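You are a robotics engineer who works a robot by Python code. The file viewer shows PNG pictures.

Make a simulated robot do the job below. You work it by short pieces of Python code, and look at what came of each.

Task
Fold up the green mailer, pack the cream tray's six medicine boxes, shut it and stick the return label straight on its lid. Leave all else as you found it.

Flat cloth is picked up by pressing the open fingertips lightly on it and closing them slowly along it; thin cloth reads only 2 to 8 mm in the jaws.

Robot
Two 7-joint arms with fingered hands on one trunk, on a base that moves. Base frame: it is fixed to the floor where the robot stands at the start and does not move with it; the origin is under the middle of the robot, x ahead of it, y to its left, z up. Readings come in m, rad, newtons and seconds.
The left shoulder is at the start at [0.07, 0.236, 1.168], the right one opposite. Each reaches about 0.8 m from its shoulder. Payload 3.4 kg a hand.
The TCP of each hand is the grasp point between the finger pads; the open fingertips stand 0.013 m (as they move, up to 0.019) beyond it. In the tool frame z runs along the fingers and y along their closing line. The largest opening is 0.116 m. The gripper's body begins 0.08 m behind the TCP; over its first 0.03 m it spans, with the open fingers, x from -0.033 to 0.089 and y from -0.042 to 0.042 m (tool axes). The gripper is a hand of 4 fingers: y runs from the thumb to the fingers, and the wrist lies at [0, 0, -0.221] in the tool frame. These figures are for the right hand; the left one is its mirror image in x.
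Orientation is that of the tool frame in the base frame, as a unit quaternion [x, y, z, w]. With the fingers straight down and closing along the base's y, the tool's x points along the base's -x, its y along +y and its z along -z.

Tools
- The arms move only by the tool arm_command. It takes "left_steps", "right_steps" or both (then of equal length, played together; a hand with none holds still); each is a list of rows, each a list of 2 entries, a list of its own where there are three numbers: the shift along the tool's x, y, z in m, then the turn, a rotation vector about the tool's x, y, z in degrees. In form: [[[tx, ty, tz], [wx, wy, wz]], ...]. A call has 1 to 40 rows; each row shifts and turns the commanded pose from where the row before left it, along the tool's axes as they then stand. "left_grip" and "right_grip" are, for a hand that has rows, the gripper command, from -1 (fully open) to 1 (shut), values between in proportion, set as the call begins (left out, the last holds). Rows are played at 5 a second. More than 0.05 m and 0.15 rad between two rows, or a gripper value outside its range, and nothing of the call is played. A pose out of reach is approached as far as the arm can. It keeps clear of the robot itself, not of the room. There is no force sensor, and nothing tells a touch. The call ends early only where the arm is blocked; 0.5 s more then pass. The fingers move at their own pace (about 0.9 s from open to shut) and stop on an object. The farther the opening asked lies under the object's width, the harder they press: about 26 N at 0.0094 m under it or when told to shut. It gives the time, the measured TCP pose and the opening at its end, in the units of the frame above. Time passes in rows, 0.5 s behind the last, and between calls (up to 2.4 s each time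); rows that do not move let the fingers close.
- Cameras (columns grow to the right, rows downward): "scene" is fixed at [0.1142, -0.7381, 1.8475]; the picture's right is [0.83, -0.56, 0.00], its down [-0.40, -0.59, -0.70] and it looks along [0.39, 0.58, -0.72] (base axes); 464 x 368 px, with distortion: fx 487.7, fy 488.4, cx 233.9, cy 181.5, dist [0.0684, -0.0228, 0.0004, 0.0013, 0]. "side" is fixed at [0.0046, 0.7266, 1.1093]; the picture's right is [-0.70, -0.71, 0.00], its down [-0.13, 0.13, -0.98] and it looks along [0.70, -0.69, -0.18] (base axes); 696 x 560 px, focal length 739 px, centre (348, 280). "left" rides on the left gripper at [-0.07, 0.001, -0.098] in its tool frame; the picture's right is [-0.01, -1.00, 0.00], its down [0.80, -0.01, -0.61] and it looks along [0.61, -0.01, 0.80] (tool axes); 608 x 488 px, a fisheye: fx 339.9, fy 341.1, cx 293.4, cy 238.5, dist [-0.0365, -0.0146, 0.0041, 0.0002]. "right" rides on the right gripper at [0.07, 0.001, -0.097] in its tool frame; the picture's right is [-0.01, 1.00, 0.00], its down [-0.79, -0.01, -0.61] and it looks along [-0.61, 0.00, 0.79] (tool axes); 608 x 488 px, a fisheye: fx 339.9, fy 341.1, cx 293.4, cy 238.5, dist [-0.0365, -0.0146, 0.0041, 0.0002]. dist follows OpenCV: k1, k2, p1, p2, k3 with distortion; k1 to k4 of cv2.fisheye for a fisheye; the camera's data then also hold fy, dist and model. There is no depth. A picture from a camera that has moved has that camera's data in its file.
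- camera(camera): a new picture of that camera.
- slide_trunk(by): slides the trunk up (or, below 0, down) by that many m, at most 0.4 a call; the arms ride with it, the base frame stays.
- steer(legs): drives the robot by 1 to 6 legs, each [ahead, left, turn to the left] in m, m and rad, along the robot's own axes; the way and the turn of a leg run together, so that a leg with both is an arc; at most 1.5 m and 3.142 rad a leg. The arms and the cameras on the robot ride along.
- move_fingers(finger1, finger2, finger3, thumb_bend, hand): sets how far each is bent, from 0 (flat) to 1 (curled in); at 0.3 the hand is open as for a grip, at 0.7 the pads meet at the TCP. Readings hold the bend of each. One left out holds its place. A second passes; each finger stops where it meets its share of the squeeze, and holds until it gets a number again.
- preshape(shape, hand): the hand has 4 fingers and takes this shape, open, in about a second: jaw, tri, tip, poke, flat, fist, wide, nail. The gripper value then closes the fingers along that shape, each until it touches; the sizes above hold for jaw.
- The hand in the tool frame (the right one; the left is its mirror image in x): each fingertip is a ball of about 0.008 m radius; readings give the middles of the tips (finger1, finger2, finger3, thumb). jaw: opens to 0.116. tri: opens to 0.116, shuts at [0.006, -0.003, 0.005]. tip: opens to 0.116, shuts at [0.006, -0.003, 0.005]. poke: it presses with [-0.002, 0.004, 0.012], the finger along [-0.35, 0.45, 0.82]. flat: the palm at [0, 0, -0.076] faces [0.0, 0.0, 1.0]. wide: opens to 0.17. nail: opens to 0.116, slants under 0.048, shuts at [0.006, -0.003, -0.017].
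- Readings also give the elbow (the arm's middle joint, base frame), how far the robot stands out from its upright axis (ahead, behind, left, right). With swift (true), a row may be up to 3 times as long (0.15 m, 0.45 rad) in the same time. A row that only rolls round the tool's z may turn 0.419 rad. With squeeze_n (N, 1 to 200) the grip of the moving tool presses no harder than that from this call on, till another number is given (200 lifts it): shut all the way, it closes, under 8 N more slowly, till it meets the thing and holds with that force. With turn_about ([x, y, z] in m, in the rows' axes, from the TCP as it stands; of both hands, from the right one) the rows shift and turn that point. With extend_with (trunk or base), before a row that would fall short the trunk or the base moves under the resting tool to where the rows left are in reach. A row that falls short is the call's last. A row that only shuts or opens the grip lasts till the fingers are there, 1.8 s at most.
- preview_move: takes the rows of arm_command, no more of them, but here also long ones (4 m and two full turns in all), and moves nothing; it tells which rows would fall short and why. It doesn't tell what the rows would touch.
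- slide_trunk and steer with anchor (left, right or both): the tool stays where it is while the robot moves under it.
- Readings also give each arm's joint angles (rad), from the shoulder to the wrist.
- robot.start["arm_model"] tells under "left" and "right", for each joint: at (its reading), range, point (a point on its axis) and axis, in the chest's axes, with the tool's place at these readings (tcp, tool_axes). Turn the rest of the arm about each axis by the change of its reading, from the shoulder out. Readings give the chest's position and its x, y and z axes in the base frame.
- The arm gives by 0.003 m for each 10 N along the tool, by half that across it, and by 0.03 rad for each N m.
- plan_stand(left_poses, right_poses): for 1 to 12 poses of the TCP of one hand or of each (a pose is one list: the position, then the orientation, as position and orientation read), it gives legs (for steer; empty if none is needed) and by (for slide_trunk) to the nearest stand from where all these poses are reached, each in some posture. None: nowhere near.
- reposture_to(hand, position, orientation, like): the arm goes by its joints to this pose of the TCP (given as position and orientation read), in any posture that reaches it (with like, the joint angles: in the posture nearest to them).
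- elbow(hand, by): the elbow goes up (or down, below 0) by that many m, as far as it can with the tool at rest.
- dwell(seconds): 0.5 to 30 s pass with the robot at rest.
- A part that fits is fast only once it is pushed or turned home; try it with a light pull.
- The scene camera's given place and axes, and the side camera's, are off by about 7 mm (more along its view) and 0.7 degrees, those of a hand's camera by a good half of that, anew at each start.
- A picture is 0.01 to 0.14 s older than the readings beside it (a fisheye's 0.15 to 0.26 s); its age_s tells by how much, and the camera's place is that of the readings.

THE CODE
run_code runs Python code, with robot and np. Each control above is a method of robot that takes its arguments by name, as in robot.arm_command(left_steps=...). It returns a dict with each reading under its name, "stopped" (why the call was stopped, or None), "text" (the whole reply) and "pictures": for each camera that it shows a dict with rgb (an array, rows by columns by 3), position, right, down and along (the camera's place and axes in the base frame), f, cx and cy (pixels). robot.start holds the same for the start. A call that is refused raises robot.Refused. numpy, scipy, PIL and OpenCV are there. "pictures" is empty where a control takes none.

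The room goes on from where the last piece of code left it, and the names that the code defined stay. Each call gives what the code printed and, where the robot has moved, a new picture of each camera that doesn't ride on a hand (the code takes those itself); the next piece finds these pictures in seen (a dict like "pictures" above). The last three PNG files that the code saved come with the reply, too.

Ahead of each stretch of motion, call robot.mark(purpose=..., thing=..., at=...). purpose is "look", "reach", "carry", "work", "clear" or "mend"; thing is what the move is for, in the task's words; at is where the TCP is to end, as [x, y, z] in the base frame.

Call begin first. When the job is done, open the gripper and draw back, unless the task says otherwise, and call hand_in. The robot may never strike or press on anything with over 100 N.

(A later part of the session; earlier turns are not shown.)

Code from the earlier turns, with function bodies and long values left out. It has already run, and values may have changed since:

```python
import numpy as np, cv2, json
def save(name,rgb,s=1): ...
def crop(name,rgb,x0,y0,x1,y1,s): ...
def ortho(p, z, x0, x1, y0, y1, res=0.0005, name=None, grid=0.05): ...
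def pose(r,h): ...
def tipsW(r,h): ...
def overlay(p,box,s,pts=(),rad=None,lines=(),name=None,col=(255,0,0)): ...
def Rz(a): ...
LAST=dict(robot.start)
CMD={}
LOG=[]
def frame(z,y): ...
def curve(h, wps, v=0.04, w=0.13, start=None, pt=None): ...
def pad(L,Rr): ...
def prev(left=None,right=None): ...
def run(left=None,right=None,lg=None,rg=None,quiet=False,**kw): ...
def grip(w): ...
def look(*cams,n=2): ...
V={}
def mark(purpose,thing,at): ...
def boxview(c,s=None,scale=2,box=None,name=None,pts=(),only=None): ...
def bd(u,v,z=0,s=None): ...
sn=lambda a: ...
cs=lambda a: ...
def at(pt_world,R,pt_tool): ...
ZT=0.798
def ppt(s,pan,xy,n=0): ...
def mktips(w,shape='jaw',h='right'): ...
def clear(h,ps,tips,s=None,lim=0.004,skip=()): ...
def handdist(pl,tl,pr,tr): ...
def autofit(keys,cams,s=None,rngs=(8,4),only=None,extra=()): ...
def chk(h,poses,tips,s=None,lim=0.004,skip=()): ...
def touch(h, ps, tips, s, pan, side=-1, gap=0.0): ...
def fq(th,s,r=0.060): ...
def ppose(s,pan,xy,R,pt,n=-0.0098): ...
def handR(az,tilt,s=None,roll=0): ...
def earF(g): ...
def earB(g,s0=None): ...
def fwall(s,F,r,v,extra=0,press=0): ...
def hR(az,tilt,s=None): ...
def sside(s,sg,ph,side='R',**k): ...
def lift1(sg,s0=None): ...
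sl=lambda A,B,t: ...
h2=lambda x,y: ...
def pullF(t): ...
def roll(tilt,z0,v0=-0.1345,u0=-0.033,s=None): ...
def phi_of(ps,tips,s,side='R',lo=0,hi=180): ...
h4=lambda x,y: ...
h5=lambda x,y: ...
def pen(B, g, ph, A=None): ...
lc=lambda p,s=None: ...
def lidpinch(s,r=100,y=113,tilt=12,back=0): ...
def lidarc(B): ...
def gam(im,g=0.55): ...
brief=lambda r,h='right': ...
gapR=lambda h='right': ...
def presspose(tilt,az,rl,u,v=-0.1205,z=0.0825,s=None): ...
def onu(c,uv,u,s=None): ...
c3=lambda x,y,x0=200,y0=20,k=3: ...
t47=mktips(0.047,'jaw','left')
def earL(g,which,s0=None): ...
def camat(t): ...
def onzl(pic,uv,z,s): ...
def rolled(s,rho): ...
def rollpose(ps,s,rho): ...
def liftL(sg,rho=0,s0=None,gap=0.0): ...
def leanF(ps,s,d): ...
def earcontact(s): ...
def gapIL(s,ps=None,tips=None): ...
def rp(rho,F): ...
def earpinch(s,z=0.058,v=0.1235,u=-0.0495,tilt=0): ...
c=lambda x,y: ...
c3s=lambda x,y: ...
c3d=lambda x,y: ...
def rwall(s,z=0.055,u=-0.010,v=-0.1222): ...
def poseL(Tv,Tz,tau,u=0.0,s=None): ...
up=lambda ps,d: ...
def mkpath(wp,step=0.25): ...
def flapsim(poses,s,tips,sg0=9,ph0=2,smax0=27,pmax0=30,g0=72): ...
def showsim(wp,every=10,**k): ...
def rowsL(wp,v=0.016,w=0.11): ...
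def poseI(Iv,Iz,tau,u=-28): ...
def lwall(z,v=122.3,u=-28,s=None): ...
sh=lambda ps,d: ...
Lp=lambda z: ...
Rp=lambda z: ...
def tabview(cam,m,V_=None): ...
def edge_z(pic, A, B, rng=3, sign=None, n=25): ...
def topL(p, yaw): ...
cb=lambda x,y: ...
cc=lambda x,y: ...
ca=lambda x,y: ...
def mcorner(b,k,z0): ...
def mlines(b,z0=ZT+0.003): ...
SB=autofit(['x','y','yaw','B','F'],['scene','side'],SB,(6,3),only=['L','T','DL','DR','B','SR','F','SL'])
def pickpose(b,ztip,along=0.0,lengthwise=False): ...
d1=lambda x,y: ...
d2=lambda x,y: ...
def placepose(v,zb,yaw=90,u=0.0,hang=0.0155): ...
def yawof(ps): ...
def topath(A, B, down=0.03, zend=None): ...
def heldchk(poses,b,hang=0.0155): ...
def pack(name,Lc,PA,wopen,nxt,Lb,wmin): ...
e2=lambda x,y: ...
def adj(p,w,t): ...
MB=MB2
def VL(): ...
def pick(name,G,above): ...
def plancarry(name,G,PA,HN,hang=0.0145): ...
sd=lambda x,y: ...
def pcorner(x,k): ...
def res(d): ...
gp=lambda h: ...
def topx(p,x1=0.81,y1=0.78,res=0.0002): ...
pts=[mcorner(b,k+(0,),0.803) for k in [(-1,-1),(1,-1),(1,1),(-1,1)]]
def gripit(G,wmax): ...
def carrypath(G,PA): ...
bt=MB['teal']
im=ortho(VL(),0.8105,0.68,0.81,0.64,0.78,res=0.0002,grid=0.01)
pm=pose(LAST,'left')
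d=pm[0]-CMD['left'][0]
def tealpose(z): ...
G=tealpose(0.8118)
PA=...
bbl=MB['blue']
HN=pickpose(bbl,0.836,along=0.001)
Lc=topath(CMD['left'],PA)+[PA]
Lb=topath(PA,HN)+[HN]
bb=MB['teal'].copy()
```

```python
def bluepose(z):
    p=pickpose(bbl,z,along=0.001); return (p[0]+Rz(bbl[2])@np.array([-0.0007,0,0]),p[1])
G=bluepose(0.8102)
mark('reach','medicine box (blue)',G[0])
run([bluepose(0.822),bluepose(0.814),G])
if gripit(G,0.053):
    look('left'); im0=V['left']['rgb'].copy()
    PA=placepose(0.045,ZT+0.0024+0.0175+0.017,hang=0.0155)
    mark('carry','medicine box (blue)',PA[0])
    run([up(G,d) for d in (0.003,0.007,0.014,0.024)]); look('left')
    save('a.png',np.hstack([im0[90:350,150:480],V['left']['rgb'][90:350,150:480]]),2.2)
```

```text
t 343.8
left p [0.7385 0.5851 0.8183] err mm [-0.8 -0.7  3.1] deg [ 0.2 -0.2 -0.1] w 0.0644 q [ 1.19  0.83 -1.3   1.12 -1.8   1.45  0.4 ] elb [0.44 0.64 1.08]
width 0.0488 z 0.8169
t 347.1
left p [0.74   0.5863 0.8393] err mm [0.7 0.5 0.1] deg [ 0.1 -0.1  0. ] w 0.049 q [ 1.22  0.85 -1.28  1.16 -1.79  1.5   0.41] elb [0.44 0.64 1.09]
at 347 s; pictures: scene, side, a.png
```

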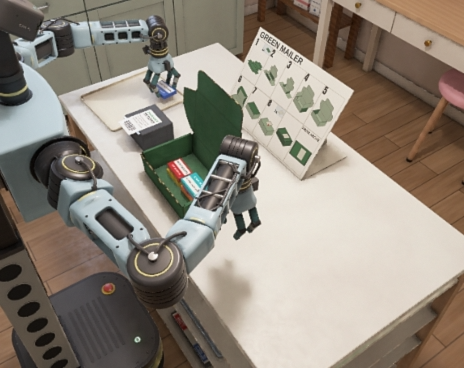

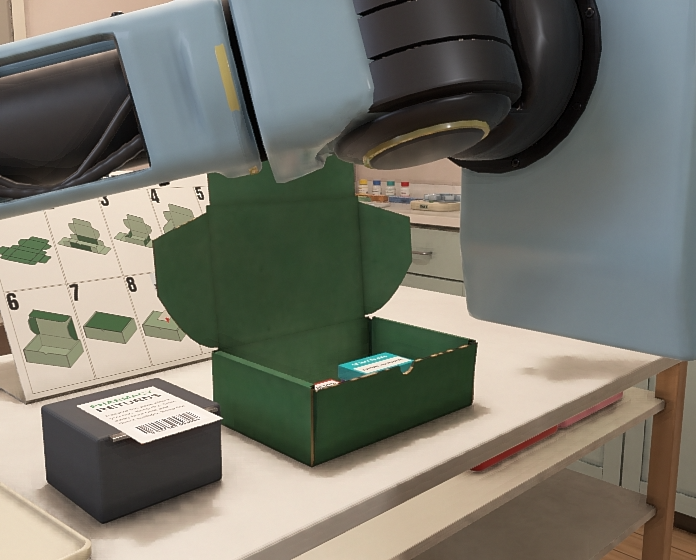

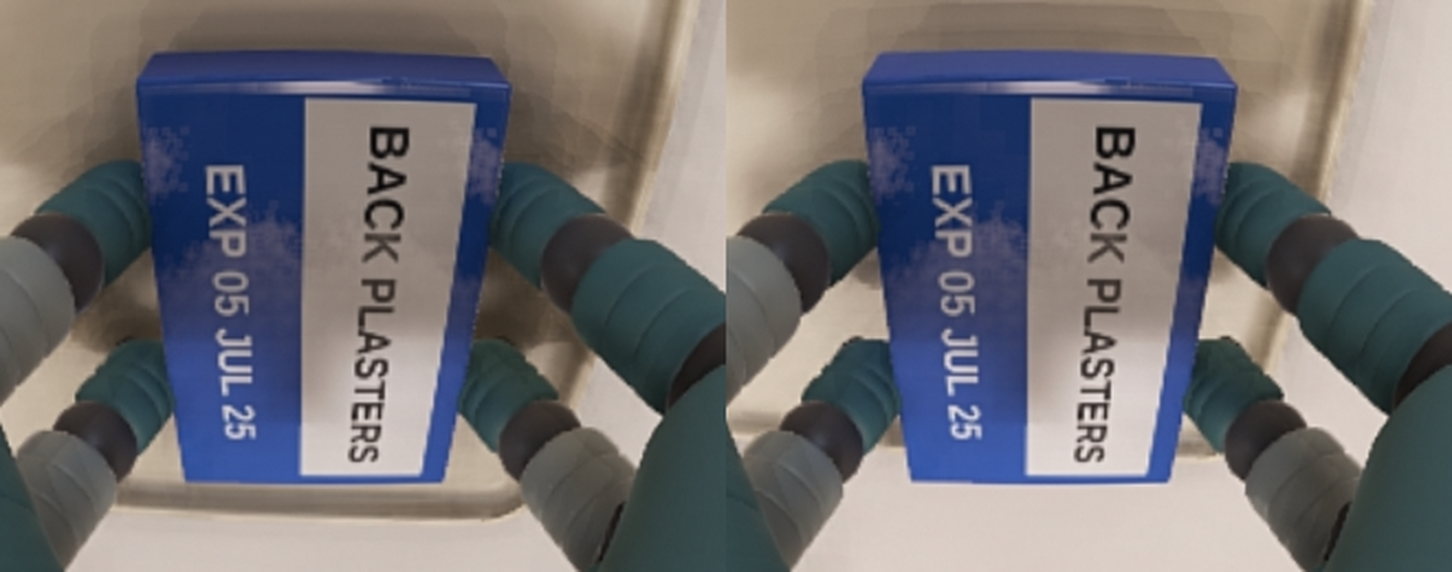

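```python
PA=placepose(0.047,ZT+0.0024+0.0175+0.017,hang=0.0155)
Lc=topath(CMD['left'],PA)+[PA]
chk('left',Lc[:-2],mktips(0.054,'jaw','left'),SB,0.012,skip=('base','table')); print(heldchk(Lc,MB['blue']))
if prev(Lc):
    run(Lc); look(n=4); save('a.png',V['left']['rgb'],1.3)
    SB=autofit(['x','y','yaw','B','F','L','DL','DR','T'],['scene','side'],SB,(5,3),only=['L','T','DL','DR','B','SR','F','SL'])
    boxview('side',SB,2.5,(130,120,500,480),name='b.png')
```

```text
{}
every row is in reach
t 350.1
left p [0.5853 0.2022 0.8516] err mm [ 0.3 -2.1  1.2] deg [ 0.2 -0.   0.1] w 0.049 q [ 1.25  0.26 -1.46  1.69 -1.88  1.63  1.39] elb [0.5  0.5  1.06]
['scene', 'side'] 158 {'x': 0.584, 'y': 0.1581, 'yaw': -1.1, 'B': 82.7, 'F': 86.2, 'L': 1.3, 'DL': 5.3, 'DR': 35.5, 'T': 1.1}
at 350 s; pictures: scene, side, a.png, b.png
```

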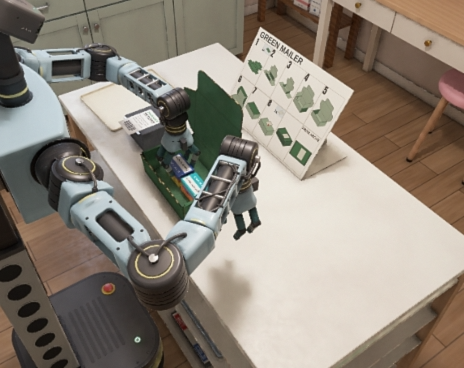

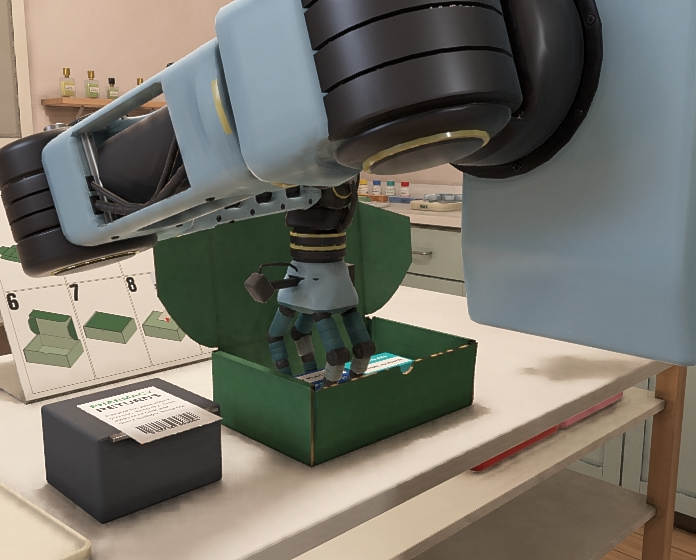

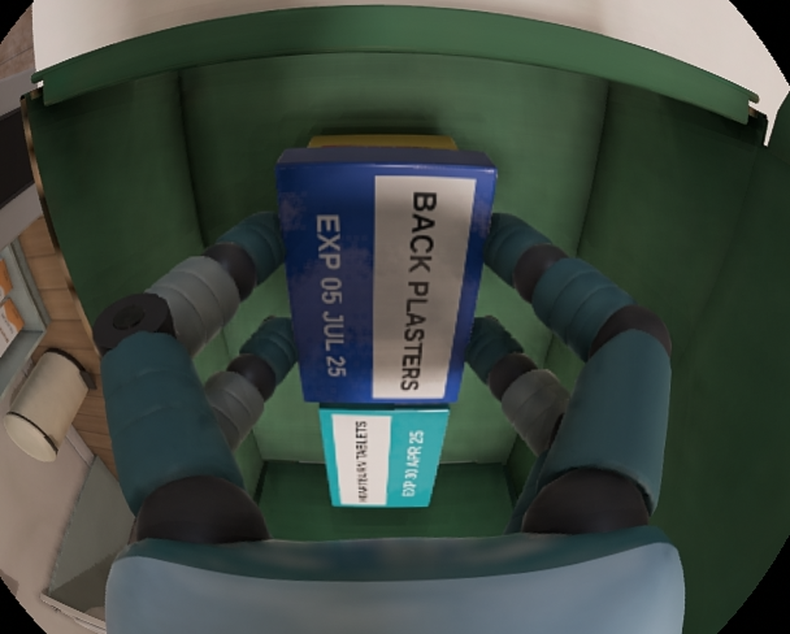

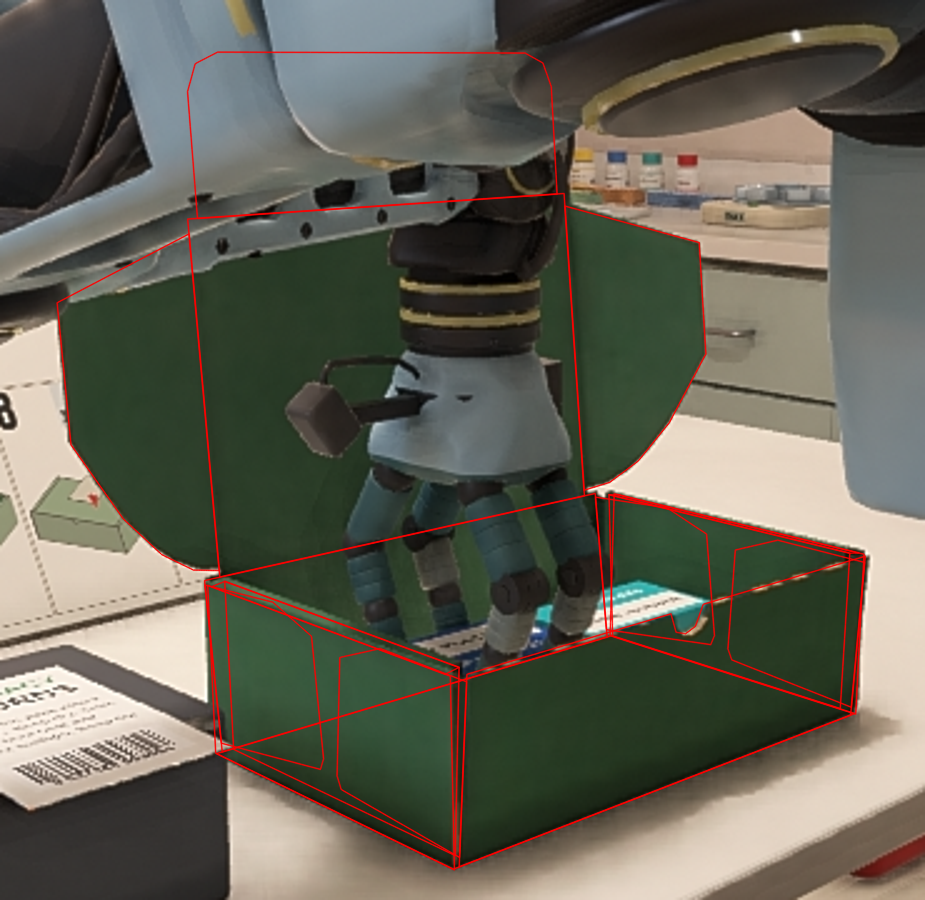

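```python
SB=dict(SB,x=0.5841,y=0.1577,yaw=-1.0,B=83.5,F=86,L=0.5,DL=3,DR=35,T=0); BX=S2=SN=SB
def lidst(lam,T=0,gL=3,gR=35,B=83.5,s=None): return dict(s or SB,B=B,L=180-B-lam,T=T,DL=gL,DR=gR)
def rtuck(eps,s=None):
    s=s or SB; z=bd(cs(eps),0,-sn(eps),s); x=bd(0,-1,0,s); return frame(z,np.cross(z,x))
def pin(s,eps,xt=58,back=0.0): 
    R=rtuck(eps,s); return at(ppt(s,'T',(xt,0),0)-R[:,2]*back,R,[0,0,0.005])
tC=mktips(-0.005); tCL=mktips(-0.005,'jaw','left'); ptF=np.array([0.019,0,0.005])
def dustpose(h,s,az,tilt=55,d=44,xl=104,gap=0.0):
    pan='DL' if h=='left' else 'DR'; R=handR(-az,tilt,s,180) if h=='left' else handR(az,tilt,s)
    return touch(h,ppose(s,pan,(d,-xl if h=='left' else xl),R,ptF),tCL if h=='left' else tC,s,pan,gap=gap)
def S2f(t):
    f=lambda Y:np.interp(t,[0,0.3,0.65,1],Y)
    s=lidst(f([96,101,103,103]),f([0,42,80,110]),f([3,12,60,102]))
    return s,dustpose('left',s,f([98,96,85,70])),pin(s,f([73,58,36,21]))
for t in np.linspace(0,1,9):
    s,pL,pR=S2f(t); print(round(t,2),np.round(pL[0],3),np.round(pR[0],3),clear('left',pL,tCL,s,0.01,skip=('DL',)),clear('right',pR,tC,s,0.01,skip=('T',)),handdist(pL,tCL,pR,tC),
        [round(float(np.linalg.norm(p[0]-0.221*p[1][:,2]-[0.247,y,1.148])),3) for p,y in ((pL,0.456),(pR,-0.016))])
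```

```text
0.0 [0.718 0.315 0.982] [0.695 0.156 1.098] {} {} (144, 'th_prox', 'f3_nail') [0.502, 0.451]
0.12 [0.719 0.316 0.981] [0.685 0.156 1.096] {} {} (146, 'f3_prox', 'f2_tip') [0.501, 0.42]
0.25 [0.721 0.317 0.981] [0.676 0.156 1.091] {} {} (145, 'f3_prox', 'f2_tip') [0.5, 0.388]
0.38 [0.713 0.318 0.982] [0.667 0.156 1.082] {} {} (142, 'f3_prox', 'f2_tip') [0.484, 0.354]
0.5 [0.7   0.316 0.985] [0.659 0.156 1.072] {} {} (134, 'f3_prox', 'f2_tip') [0.459, 0.321]
0.62 [0.69  0.311 0.987] [0.653 0.156 1.06 ] {} {} (125, 'f3_mid', 'f2_tip') [0.436, 0.294]
0.75 [0.682 0.305 0.989] [0.65  0.157 1.049] {} {} (113, 'f3_dist', 'f2_tip') [0.411, 0.278]
0.88 [0.675 0.296 0.991] [0.648 0.157 1.038] {} {} (99, 'f3_nail', 'f2_dist') [0.387, 0.269]
1.0 [0.671 0.286 0.991] [0.648 0.157 1.027] {'L': ('th_nail', 6.9), 'T': ('f3_mid', 6.8)} {} (83, 'f3_nail', 'f2_dist') [0.367, 0.266]
at 350 s; pictures: none, as the robot has not moved
```

```python
def S2f(t):
    f=lambda Y:np.interp(t,[0,0.3,0.65,1],Y)
    s=lidst(f([96,101,103,103]),f([0,42,80,109]),f([3,12,60,99]))
    return s,dustpose('left',s,f([98,96,85,72]),xl=101),pin(s,f([73,58,36,21]))
s0,pL0,pR0=S2f(0); pLg=dustpose('left',s0,98,xl=101,gap=0.005)
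cl=CMD['left']; cr=CMD['right']
L1=[cl,up(cl,0.025),sh(cl,[0,0.006,0.058])]
o=lambda t:sl(cl[1],pLg[1],t)
L2=curve('left',[(np.array([0.59,0.29,0.945]),o(0.22)),(np.array([0.625,0.375,0.972]),o(0.55)),(np.array([0.69,0.39,0.982]),o(0.9)),(np.array([0.728,0.355,0.983]),o(1)),pLg],v=0.035,w=0.14,start=L1[-1])
pre=pin(s0,73,back=0.04); o2=lambda t:sl(cr[1],pre[1],t)
Rall=curve('right',[(np.array([0.585,-0.09,1.04]),o2(0.35)),(np.array([0.635,0.03,1.125]),o2(0.8)),pre],v=0.028,w=0.12)+[pin(s0,73,back=0.02),pR0]
print(len(L1),len(L2),len(Rall))
Lall=L1+L2; La_,Ra_=pad(Lall,Rall)
chk('left',L1,mktips(0.066,'jaw','left'),SB,0.008,skip=('base',)); chk('left',L2[:5],mktips(0.066,'jaw','left'),SB,0.012); chk('left',L2[3:],mktips(0.02,'jaw','left'),SB,0.012); print('closed'); chk('left',L2[3:],tCL,SB,0.012)
chk('right',Rall,mktips(0.03),SB,0.008)
print([handdist(a,t47,b_,mktips(0.03))[0] for a,b_ in zip(La_,Ra_)])
S2rows=[S2f(t) for t in np.linspace(0,1,15)[1:]]
prev(La_+[x[1] for x in S2rows],Ra_+[x[2] for x in S2rows])
```

```text
3 15 18
left 10 {'DL': ('f3_dist', 10.9)}
left 11 {'DL': ('f3_mid', 3.7)}
closed
left 11 {'DL': ('f3_mid', 5.0)}
[227, 217, 212, 240, 267, 281, 290, 297, 302, 301, 292, 276, 261, 245, 228, 201, 171, 133]
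every row is in reach
at 350 s; pictures: scene, side
```

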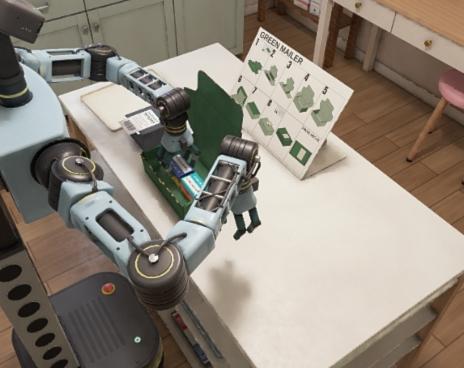

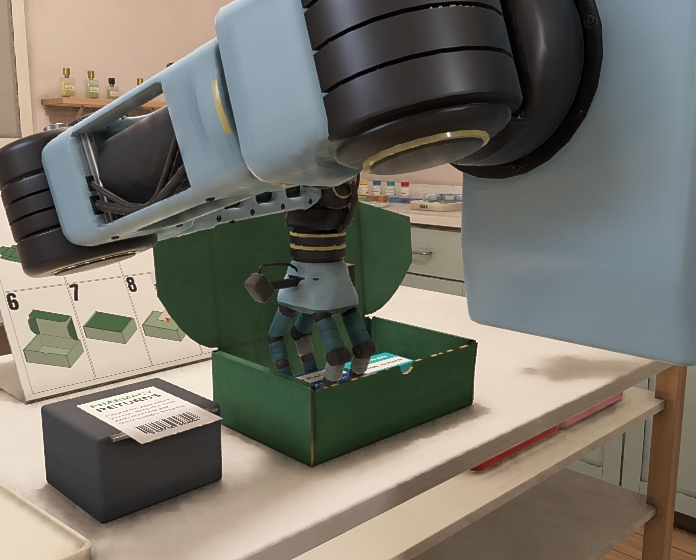

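```python
mark('clear','medicine box (blue)',L1[-1][0])
run(La_[:3],Ra_[:3],lg=grip(0.065),rg=grip(0.03),quiet=True)
mark('reach','green mailer lid flaps',pR0[0])
run(La_[3:],Ra_[3:],lg=1,squeeze_n=200)
look()
sx=autofit(['x','y','yaw','B','DL','DR','T'],['scene','side'],SB,(5,3),only=['L','T','DL','DR','B','SR','F','SL'])
boxview('side',sx,2.5,(130,60,500,480),name='b.png'); boxview('right',sx,1.5,name='c.png'); boxview('scene',sx,4,(110,20,330,240),name='a.png')
```

```text
t 356.2
left p [0.7232 0.3155 0.9792] err mm [ 0.4 -0.1  0.8] deg [-0.1  0.1  0. ] w 0.0 q [ 1.14  0.64 -0.97  1.23 -1.1   1.44 -1.26] elb [0.47 0.6  1.06]
right p [0.6972 0.1554 1.0988] err mm [ 1.7 -0.4  1. ] deg [-0.2  0.1  0.1] w 0.029 q [ 1.9   0.44 -1.48  1.57  1.6  -1.68 -1.99] elb [ 0.49 -0.11  1.24]
['scene', 'side'] 197 {'x': 0.5851, 'y': 0.1567, 'yaw': -1.3, 'B': 83.2, 'DL': 3.7, 'DR': 32.9, 'T': 4.9}
at 356 s; pictures: scene, side, b.png, c.png, a.png
```

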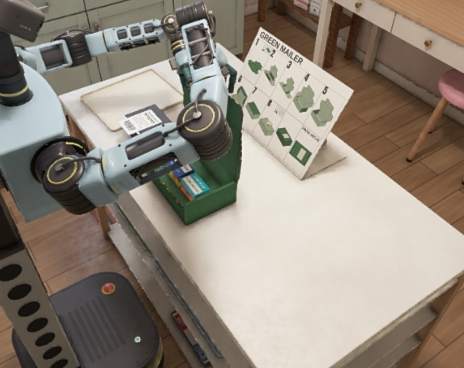

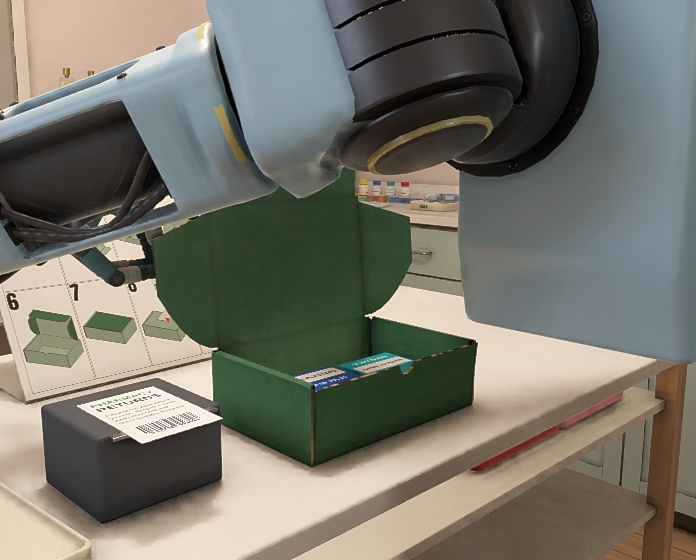

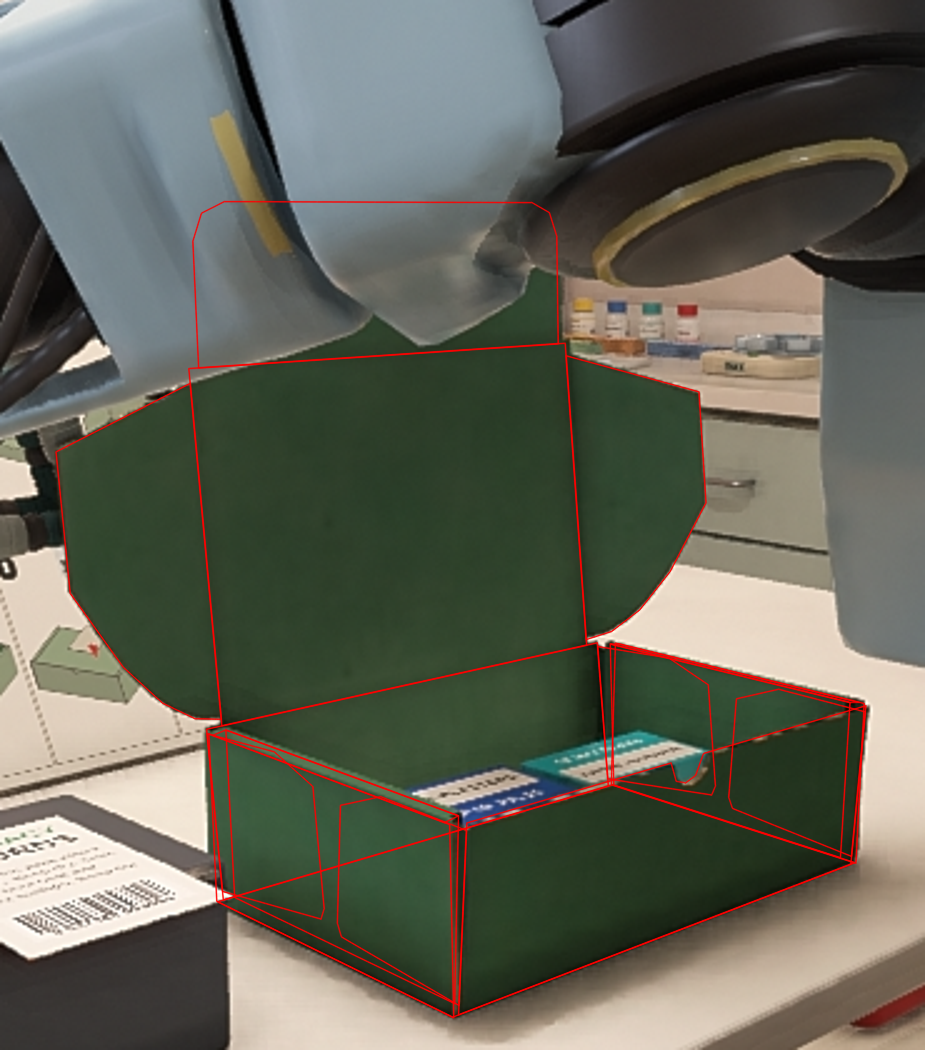

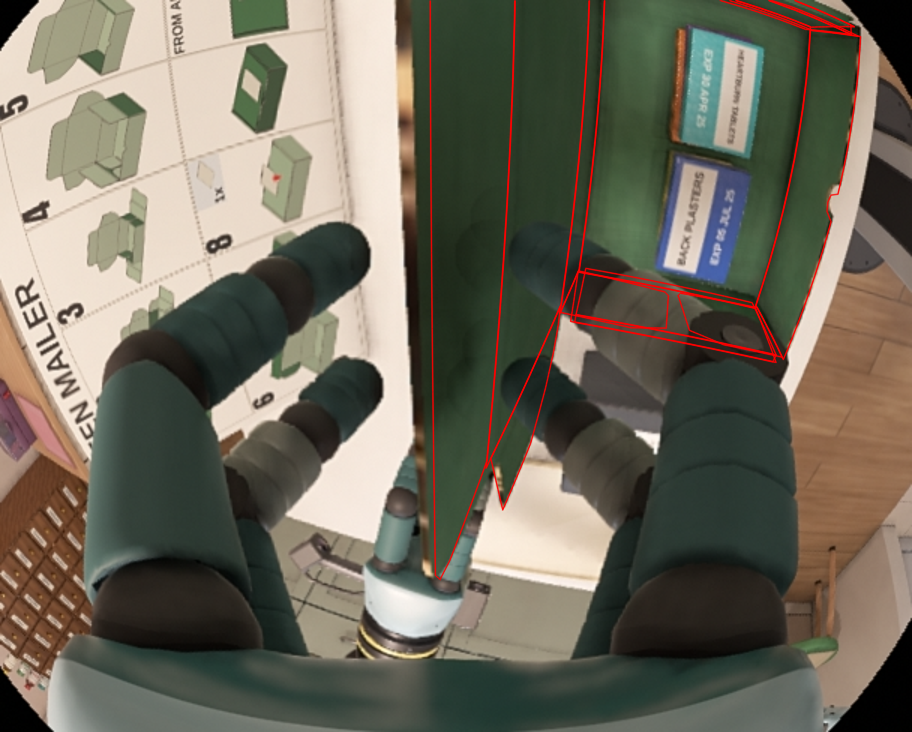

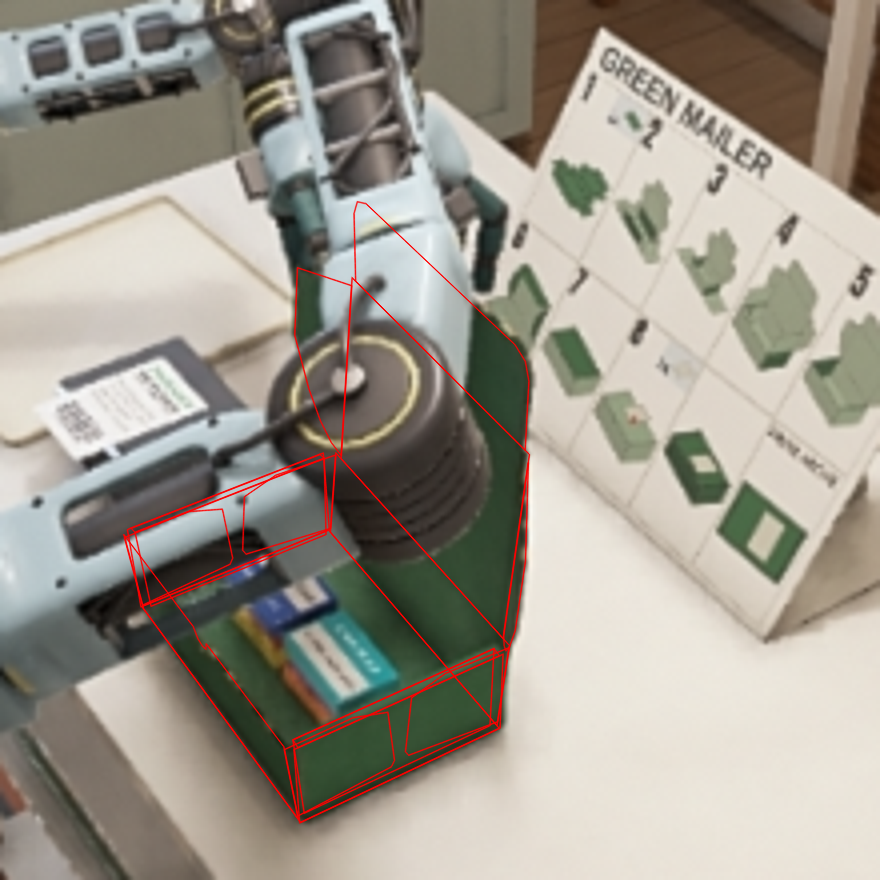

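```python
mark('work','green mailer lid flaps',S2rows[-1][2][0])
run(None,[pR0]*7,rg=1,squeeze_n=16); print(gapR('right'))
if gapR('right')<19:
    A=S2rows[:7]
    run([x[1] for x in A],[x[2] for x in A])
    look(); s=A[-1][0]
    sx=autofit(['x','y','yaw','L','DL','T'],['scene','side'],s,(8,4),only=['L','T','DL','DR','B','SR','F','SL'])
    print({k:round(float(s[k]),1) for k in ('L','DL','T')})
    boxview('side',s,2.5,(130,60,500,480),name='b.png'); boxview('right',s,1.5,name='c.png'); boxview('left',s,1.5,name='a.png')
```

```text
t 358.5
right p [0.697  0.1556 1.0983] err mm [ 1.5 -0.2  0.5] deg [-0.2  0.2  0.2] w 0.0006 q [ 1.9   0.44 -1.48  1.57  1.6  -1.68 -1.99] elb [ 0.49 -0.11  1.24]
14.2
t 360.5
left p [0.7004 0.3158 0.9838] err mm [ 0.9 -0.2  1.6] deg [ 0.1 -0.1 -0. ] w 0.0 q [ 1.05  0.81 -0.95  1.53 -1.12  1.25 -1.06] elb [0.44 0.63 1.06]
right p [0.658  0.1573 1.0782] err mm [-0.8  0.9  5.9] deg [ 0.1 -0.4  0.1] w 0.0015 q [ 1.94  0.59 -1.6   2.18  1.13 -1.56 -1.54] elb [ 0.47 -0.15  1.23]
['scene', 'side'] 196 {'x': 0.5901, 'y': 0.1573, 'yaw': -1.2, 'L': -1.2, 'DL': 30.4, 'T': 53.4}
{'L': -5.6, 'DL': 39.4, 'T': 63.7}
at 360 s; pictures: scene, side, b.png, c.png, a.png
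```

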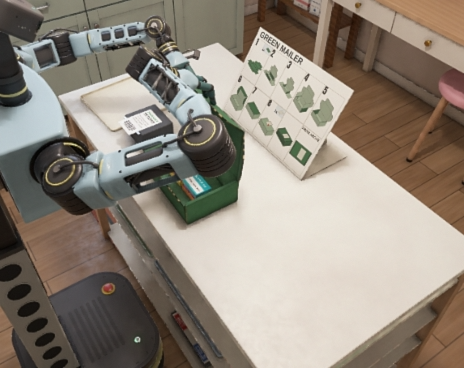

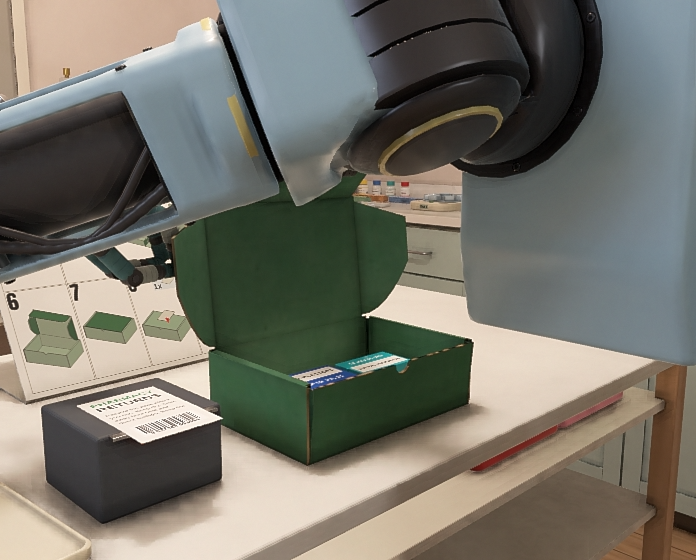

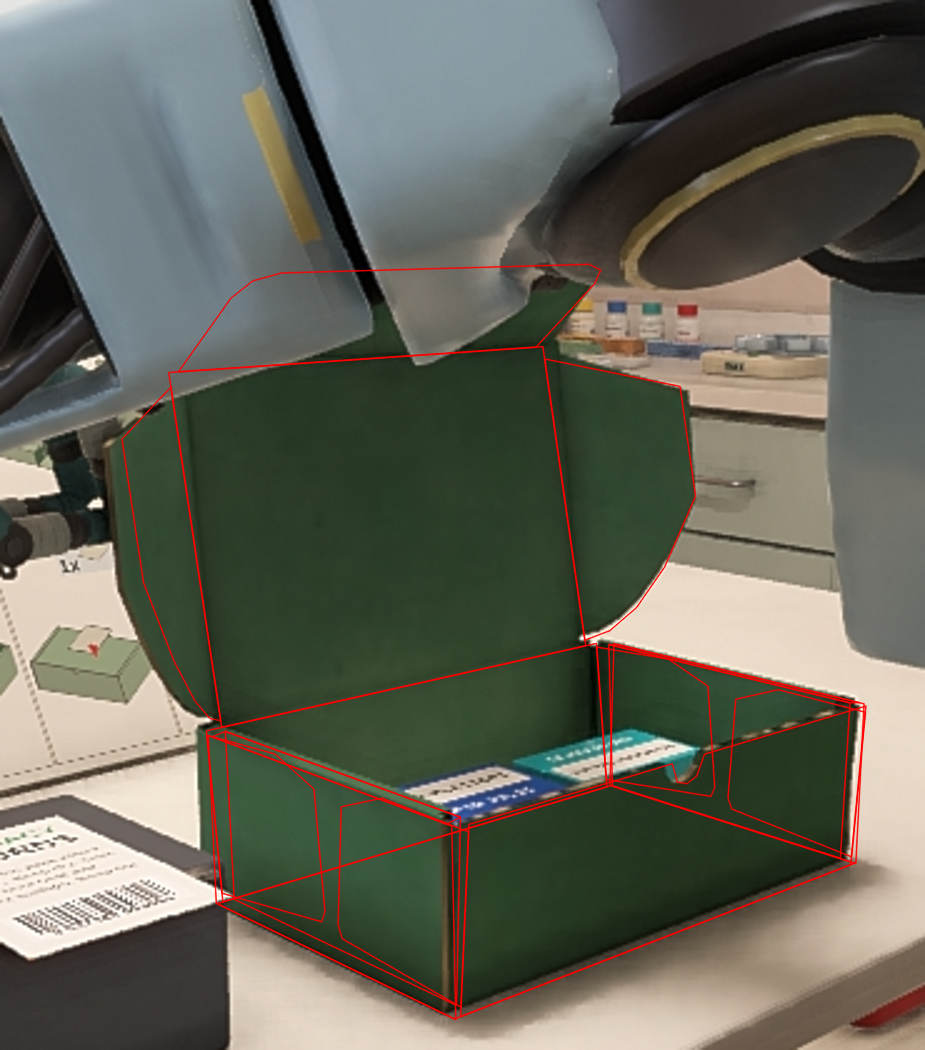

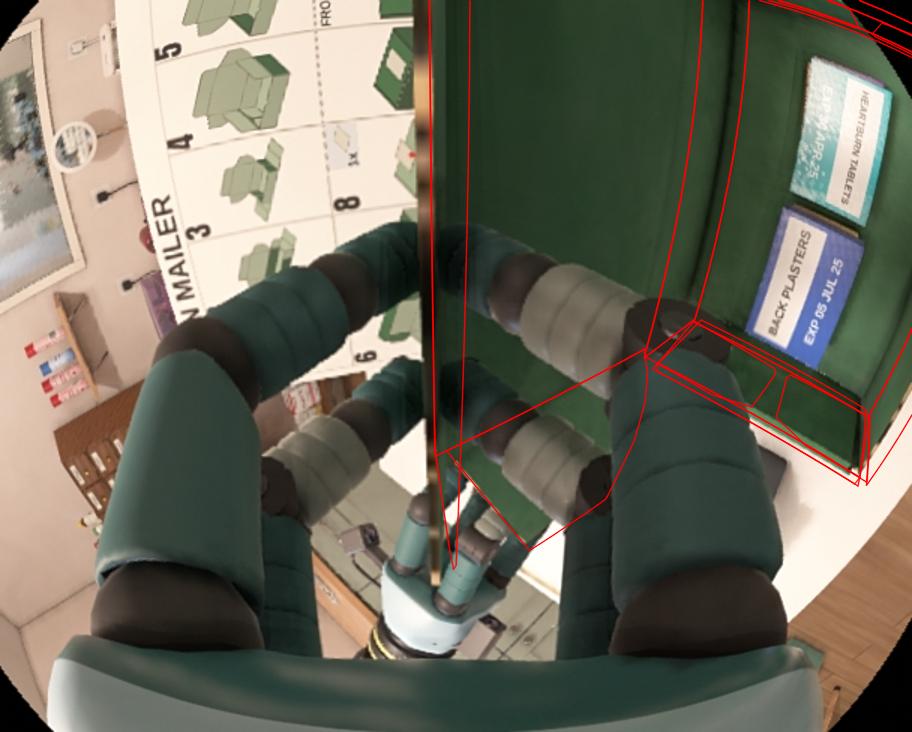

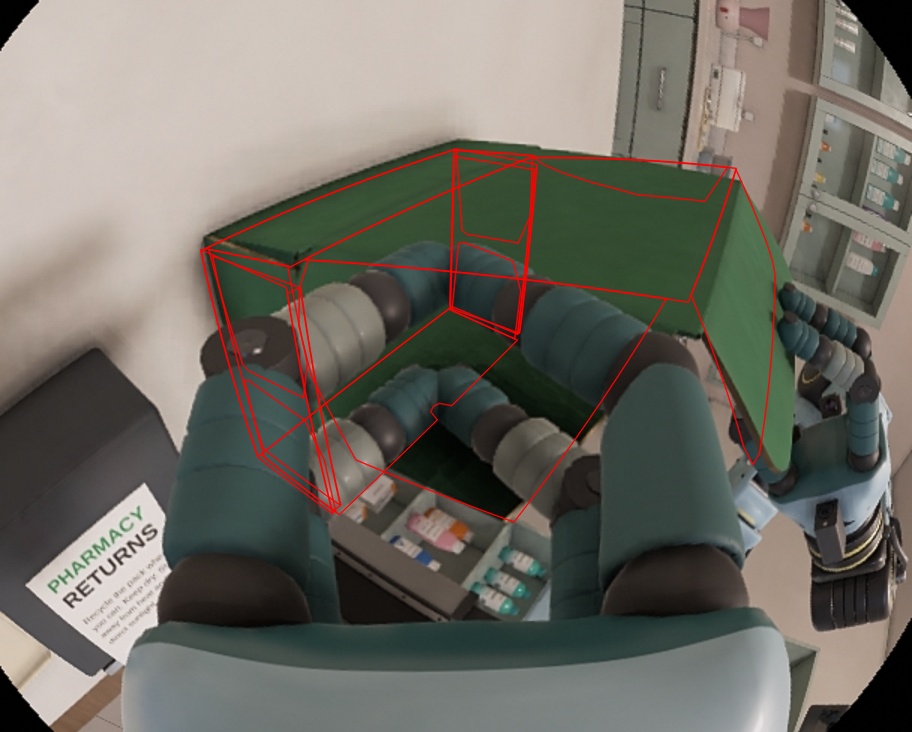

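```python
r=robot.camera(camera='side'); print(r['text'][:1200])
print(LAST['chest position'],LOG[-2].get('chest position'))
print(ppt(sx,'T',(58,0),0),tipsW(LAST,'right').mean(0))
print(np.round(np.array(LAST['right_fingertips'])*1000,1))
sy=autofit(['x','y','yaw','pitch','z','B','L','DL','T'],['scene','side'],sx,(5,3),only=['L','T','DL','DR','B','SR','F','SL'])
boxview('side',sy,3,(130,150,500,480),name='b.png'); boxview('left',sy,1.5,name='a.png')
```

```text
taken
[0.178, 0.2215, 1.148] [0.1802, 0.2204, 1.149]
[0.6599 0.1558 1.0753] [0.662  0.1571 1.0763]
[[ 19.3   5.    3.5]
 [-19.1   5.1   4.5]
 [-18.7  -7.3   4.5]
 [ 19.   -8.9   4.2]]
['scene', 'side'] 205 {'x': 0.5914, 'y': 0.156, 'yaw': -1.6, 'pitch': -0.3, 'z': 0.7984, 'B': 79.6, 'L': 4.6, 'DL': 31.6, 'T': 48.6}
at 360 s; pictures: b.png, a.png
```

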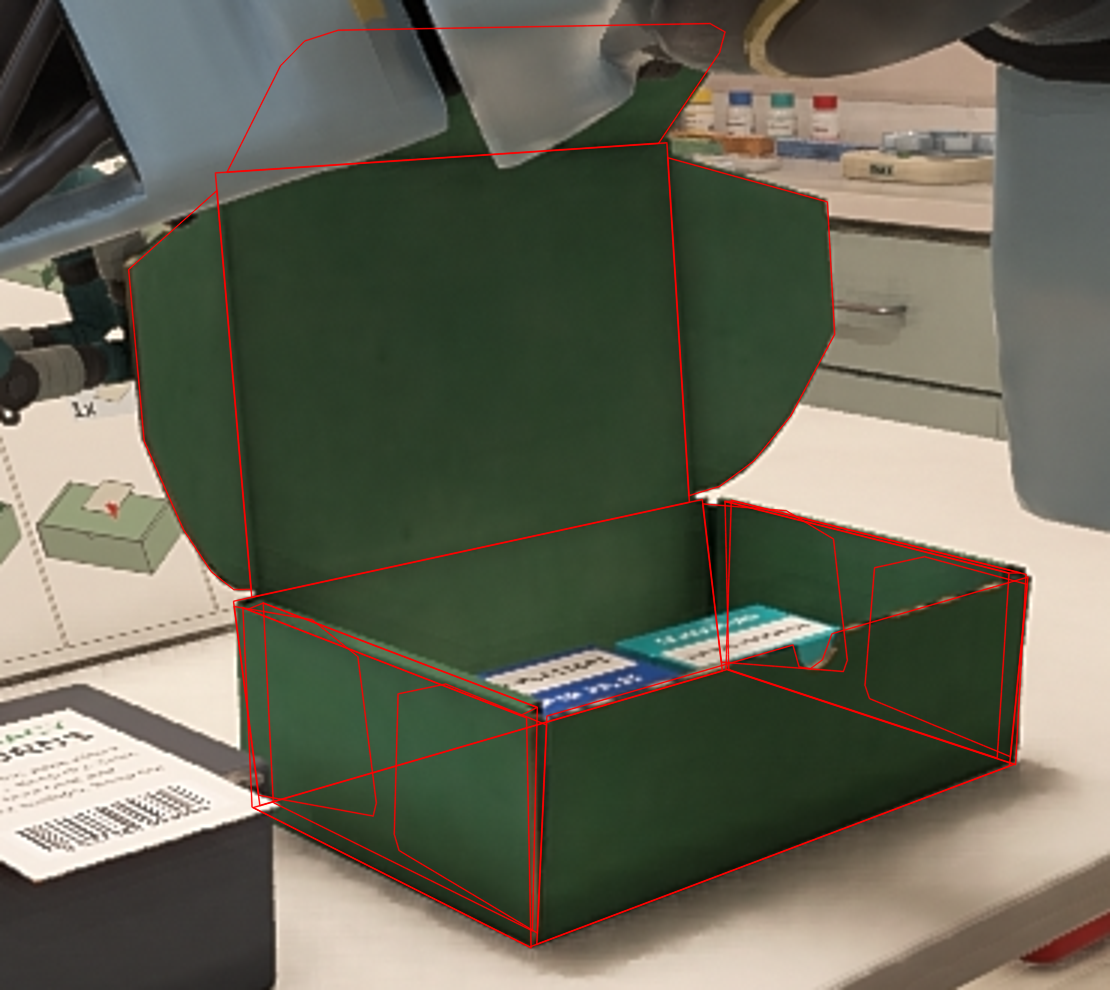

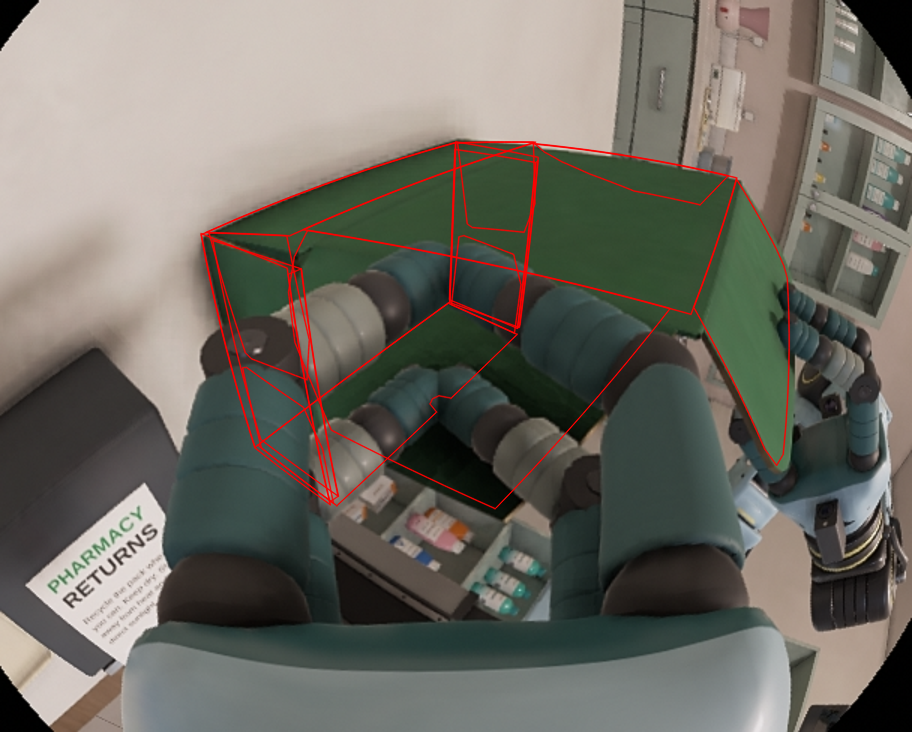

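```python
SB=dict(SB,x=0.5905,y=0.1568,yaw=-1.3); BX=S2=SN=SB
def S2g(t):
    f=lambda Y:np.interp(t,[0,0.5,1],Y)
    s=lidst(f([96.5,96.5,96.5]),f([53,81,107]),f([33,66,99]))
    return s,dustpose('left',s,f([90,83,72]),xl=101),pin(s,f([46,31,19]),xt=57)
for t in (0,0.5,1):
    s,pL,pR=S2g(t); print(t,np.round(pL[0],4),np.round(pR[0],4),clear('left',pL,tCL,s,0.01,skip=('DL',)),clear('right',pR,tC,s,0.01,skip=('T',)))
print(CMD['left'][0],CMD['right'][0])
A=[S2g(t) for t in np.linspace(0,1,11)[1:]]
if prev([x[1] for x in A],[x[2] for x in A]):
    A1=A[:5]
    run([x[1] for x in A1],[x[2] for x in A1]); print(np.round(np.array(LAST['right_fingertips'])*1000,1))
    look(); s=A1[-1][0]
    sx=autofit(['x','y','yaw','L','DL','T'],['scene','side'],s,(8,4),only=['L','T','DL','DR','B','SR','F','SL'])
    boxview('side',s,2.5,(130,60,500,480),name='b.png'); boxview('right',s,1.5,name='c.png'); boxview('left',s,1.5,name='a.png')
```

```text
0 [0.7008 0.3158 0.9816] [0.6538 0.1554 1.0781] {} {}
0.5 [0.6797 0.3063 0.9839] [0.6395 0.1557 1.053 ] {} {}
1 [0.6664 0.2866 0.9851] [0.6379 0.1557 1.0265] {'L': ('th_nail', 7.2), 'T': ('f3_mid', 9.9)} {}
[0.6995 0.316  0.9822] [0.6588 0.1564 1.0723]
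every row is in reach
t 361.9
left p [0.6803 0.3073 0.9848] err mm [0.6 1.  0.9] deg [-0.2 -0.  -0. ] w 0.0 q [ 1.    0.91 -0.95  1.74 -1.18  1.09 -0.89] elb [0.41 0.66 1.06]
right p [0.6376 0.1564 1.0565] err mm [-1.9  0.7  3.5] deg [-0.1 -0.1  0.1] w 0.0009 q [ 1.92  0.56 -1.75  2.39  0.78 -1.66 -1.28] elb [ 0.48 -0.14  1.23]
[[ 19.8   5.7   3.8]
 [-18.8   6.    3.5]
 [-18.6  -7.3   4.2]
 [ 19.   -8.9   4.2]]
['scene', 'side'] 205 {'x': 0.589, 'y': 0.1575, 'yaw': -0.6, 'L': 0.7, 'DL': 57.6, 'T': 86.0}
at 362 s; pictures: scene, side, b.png, c.png, a.png
```

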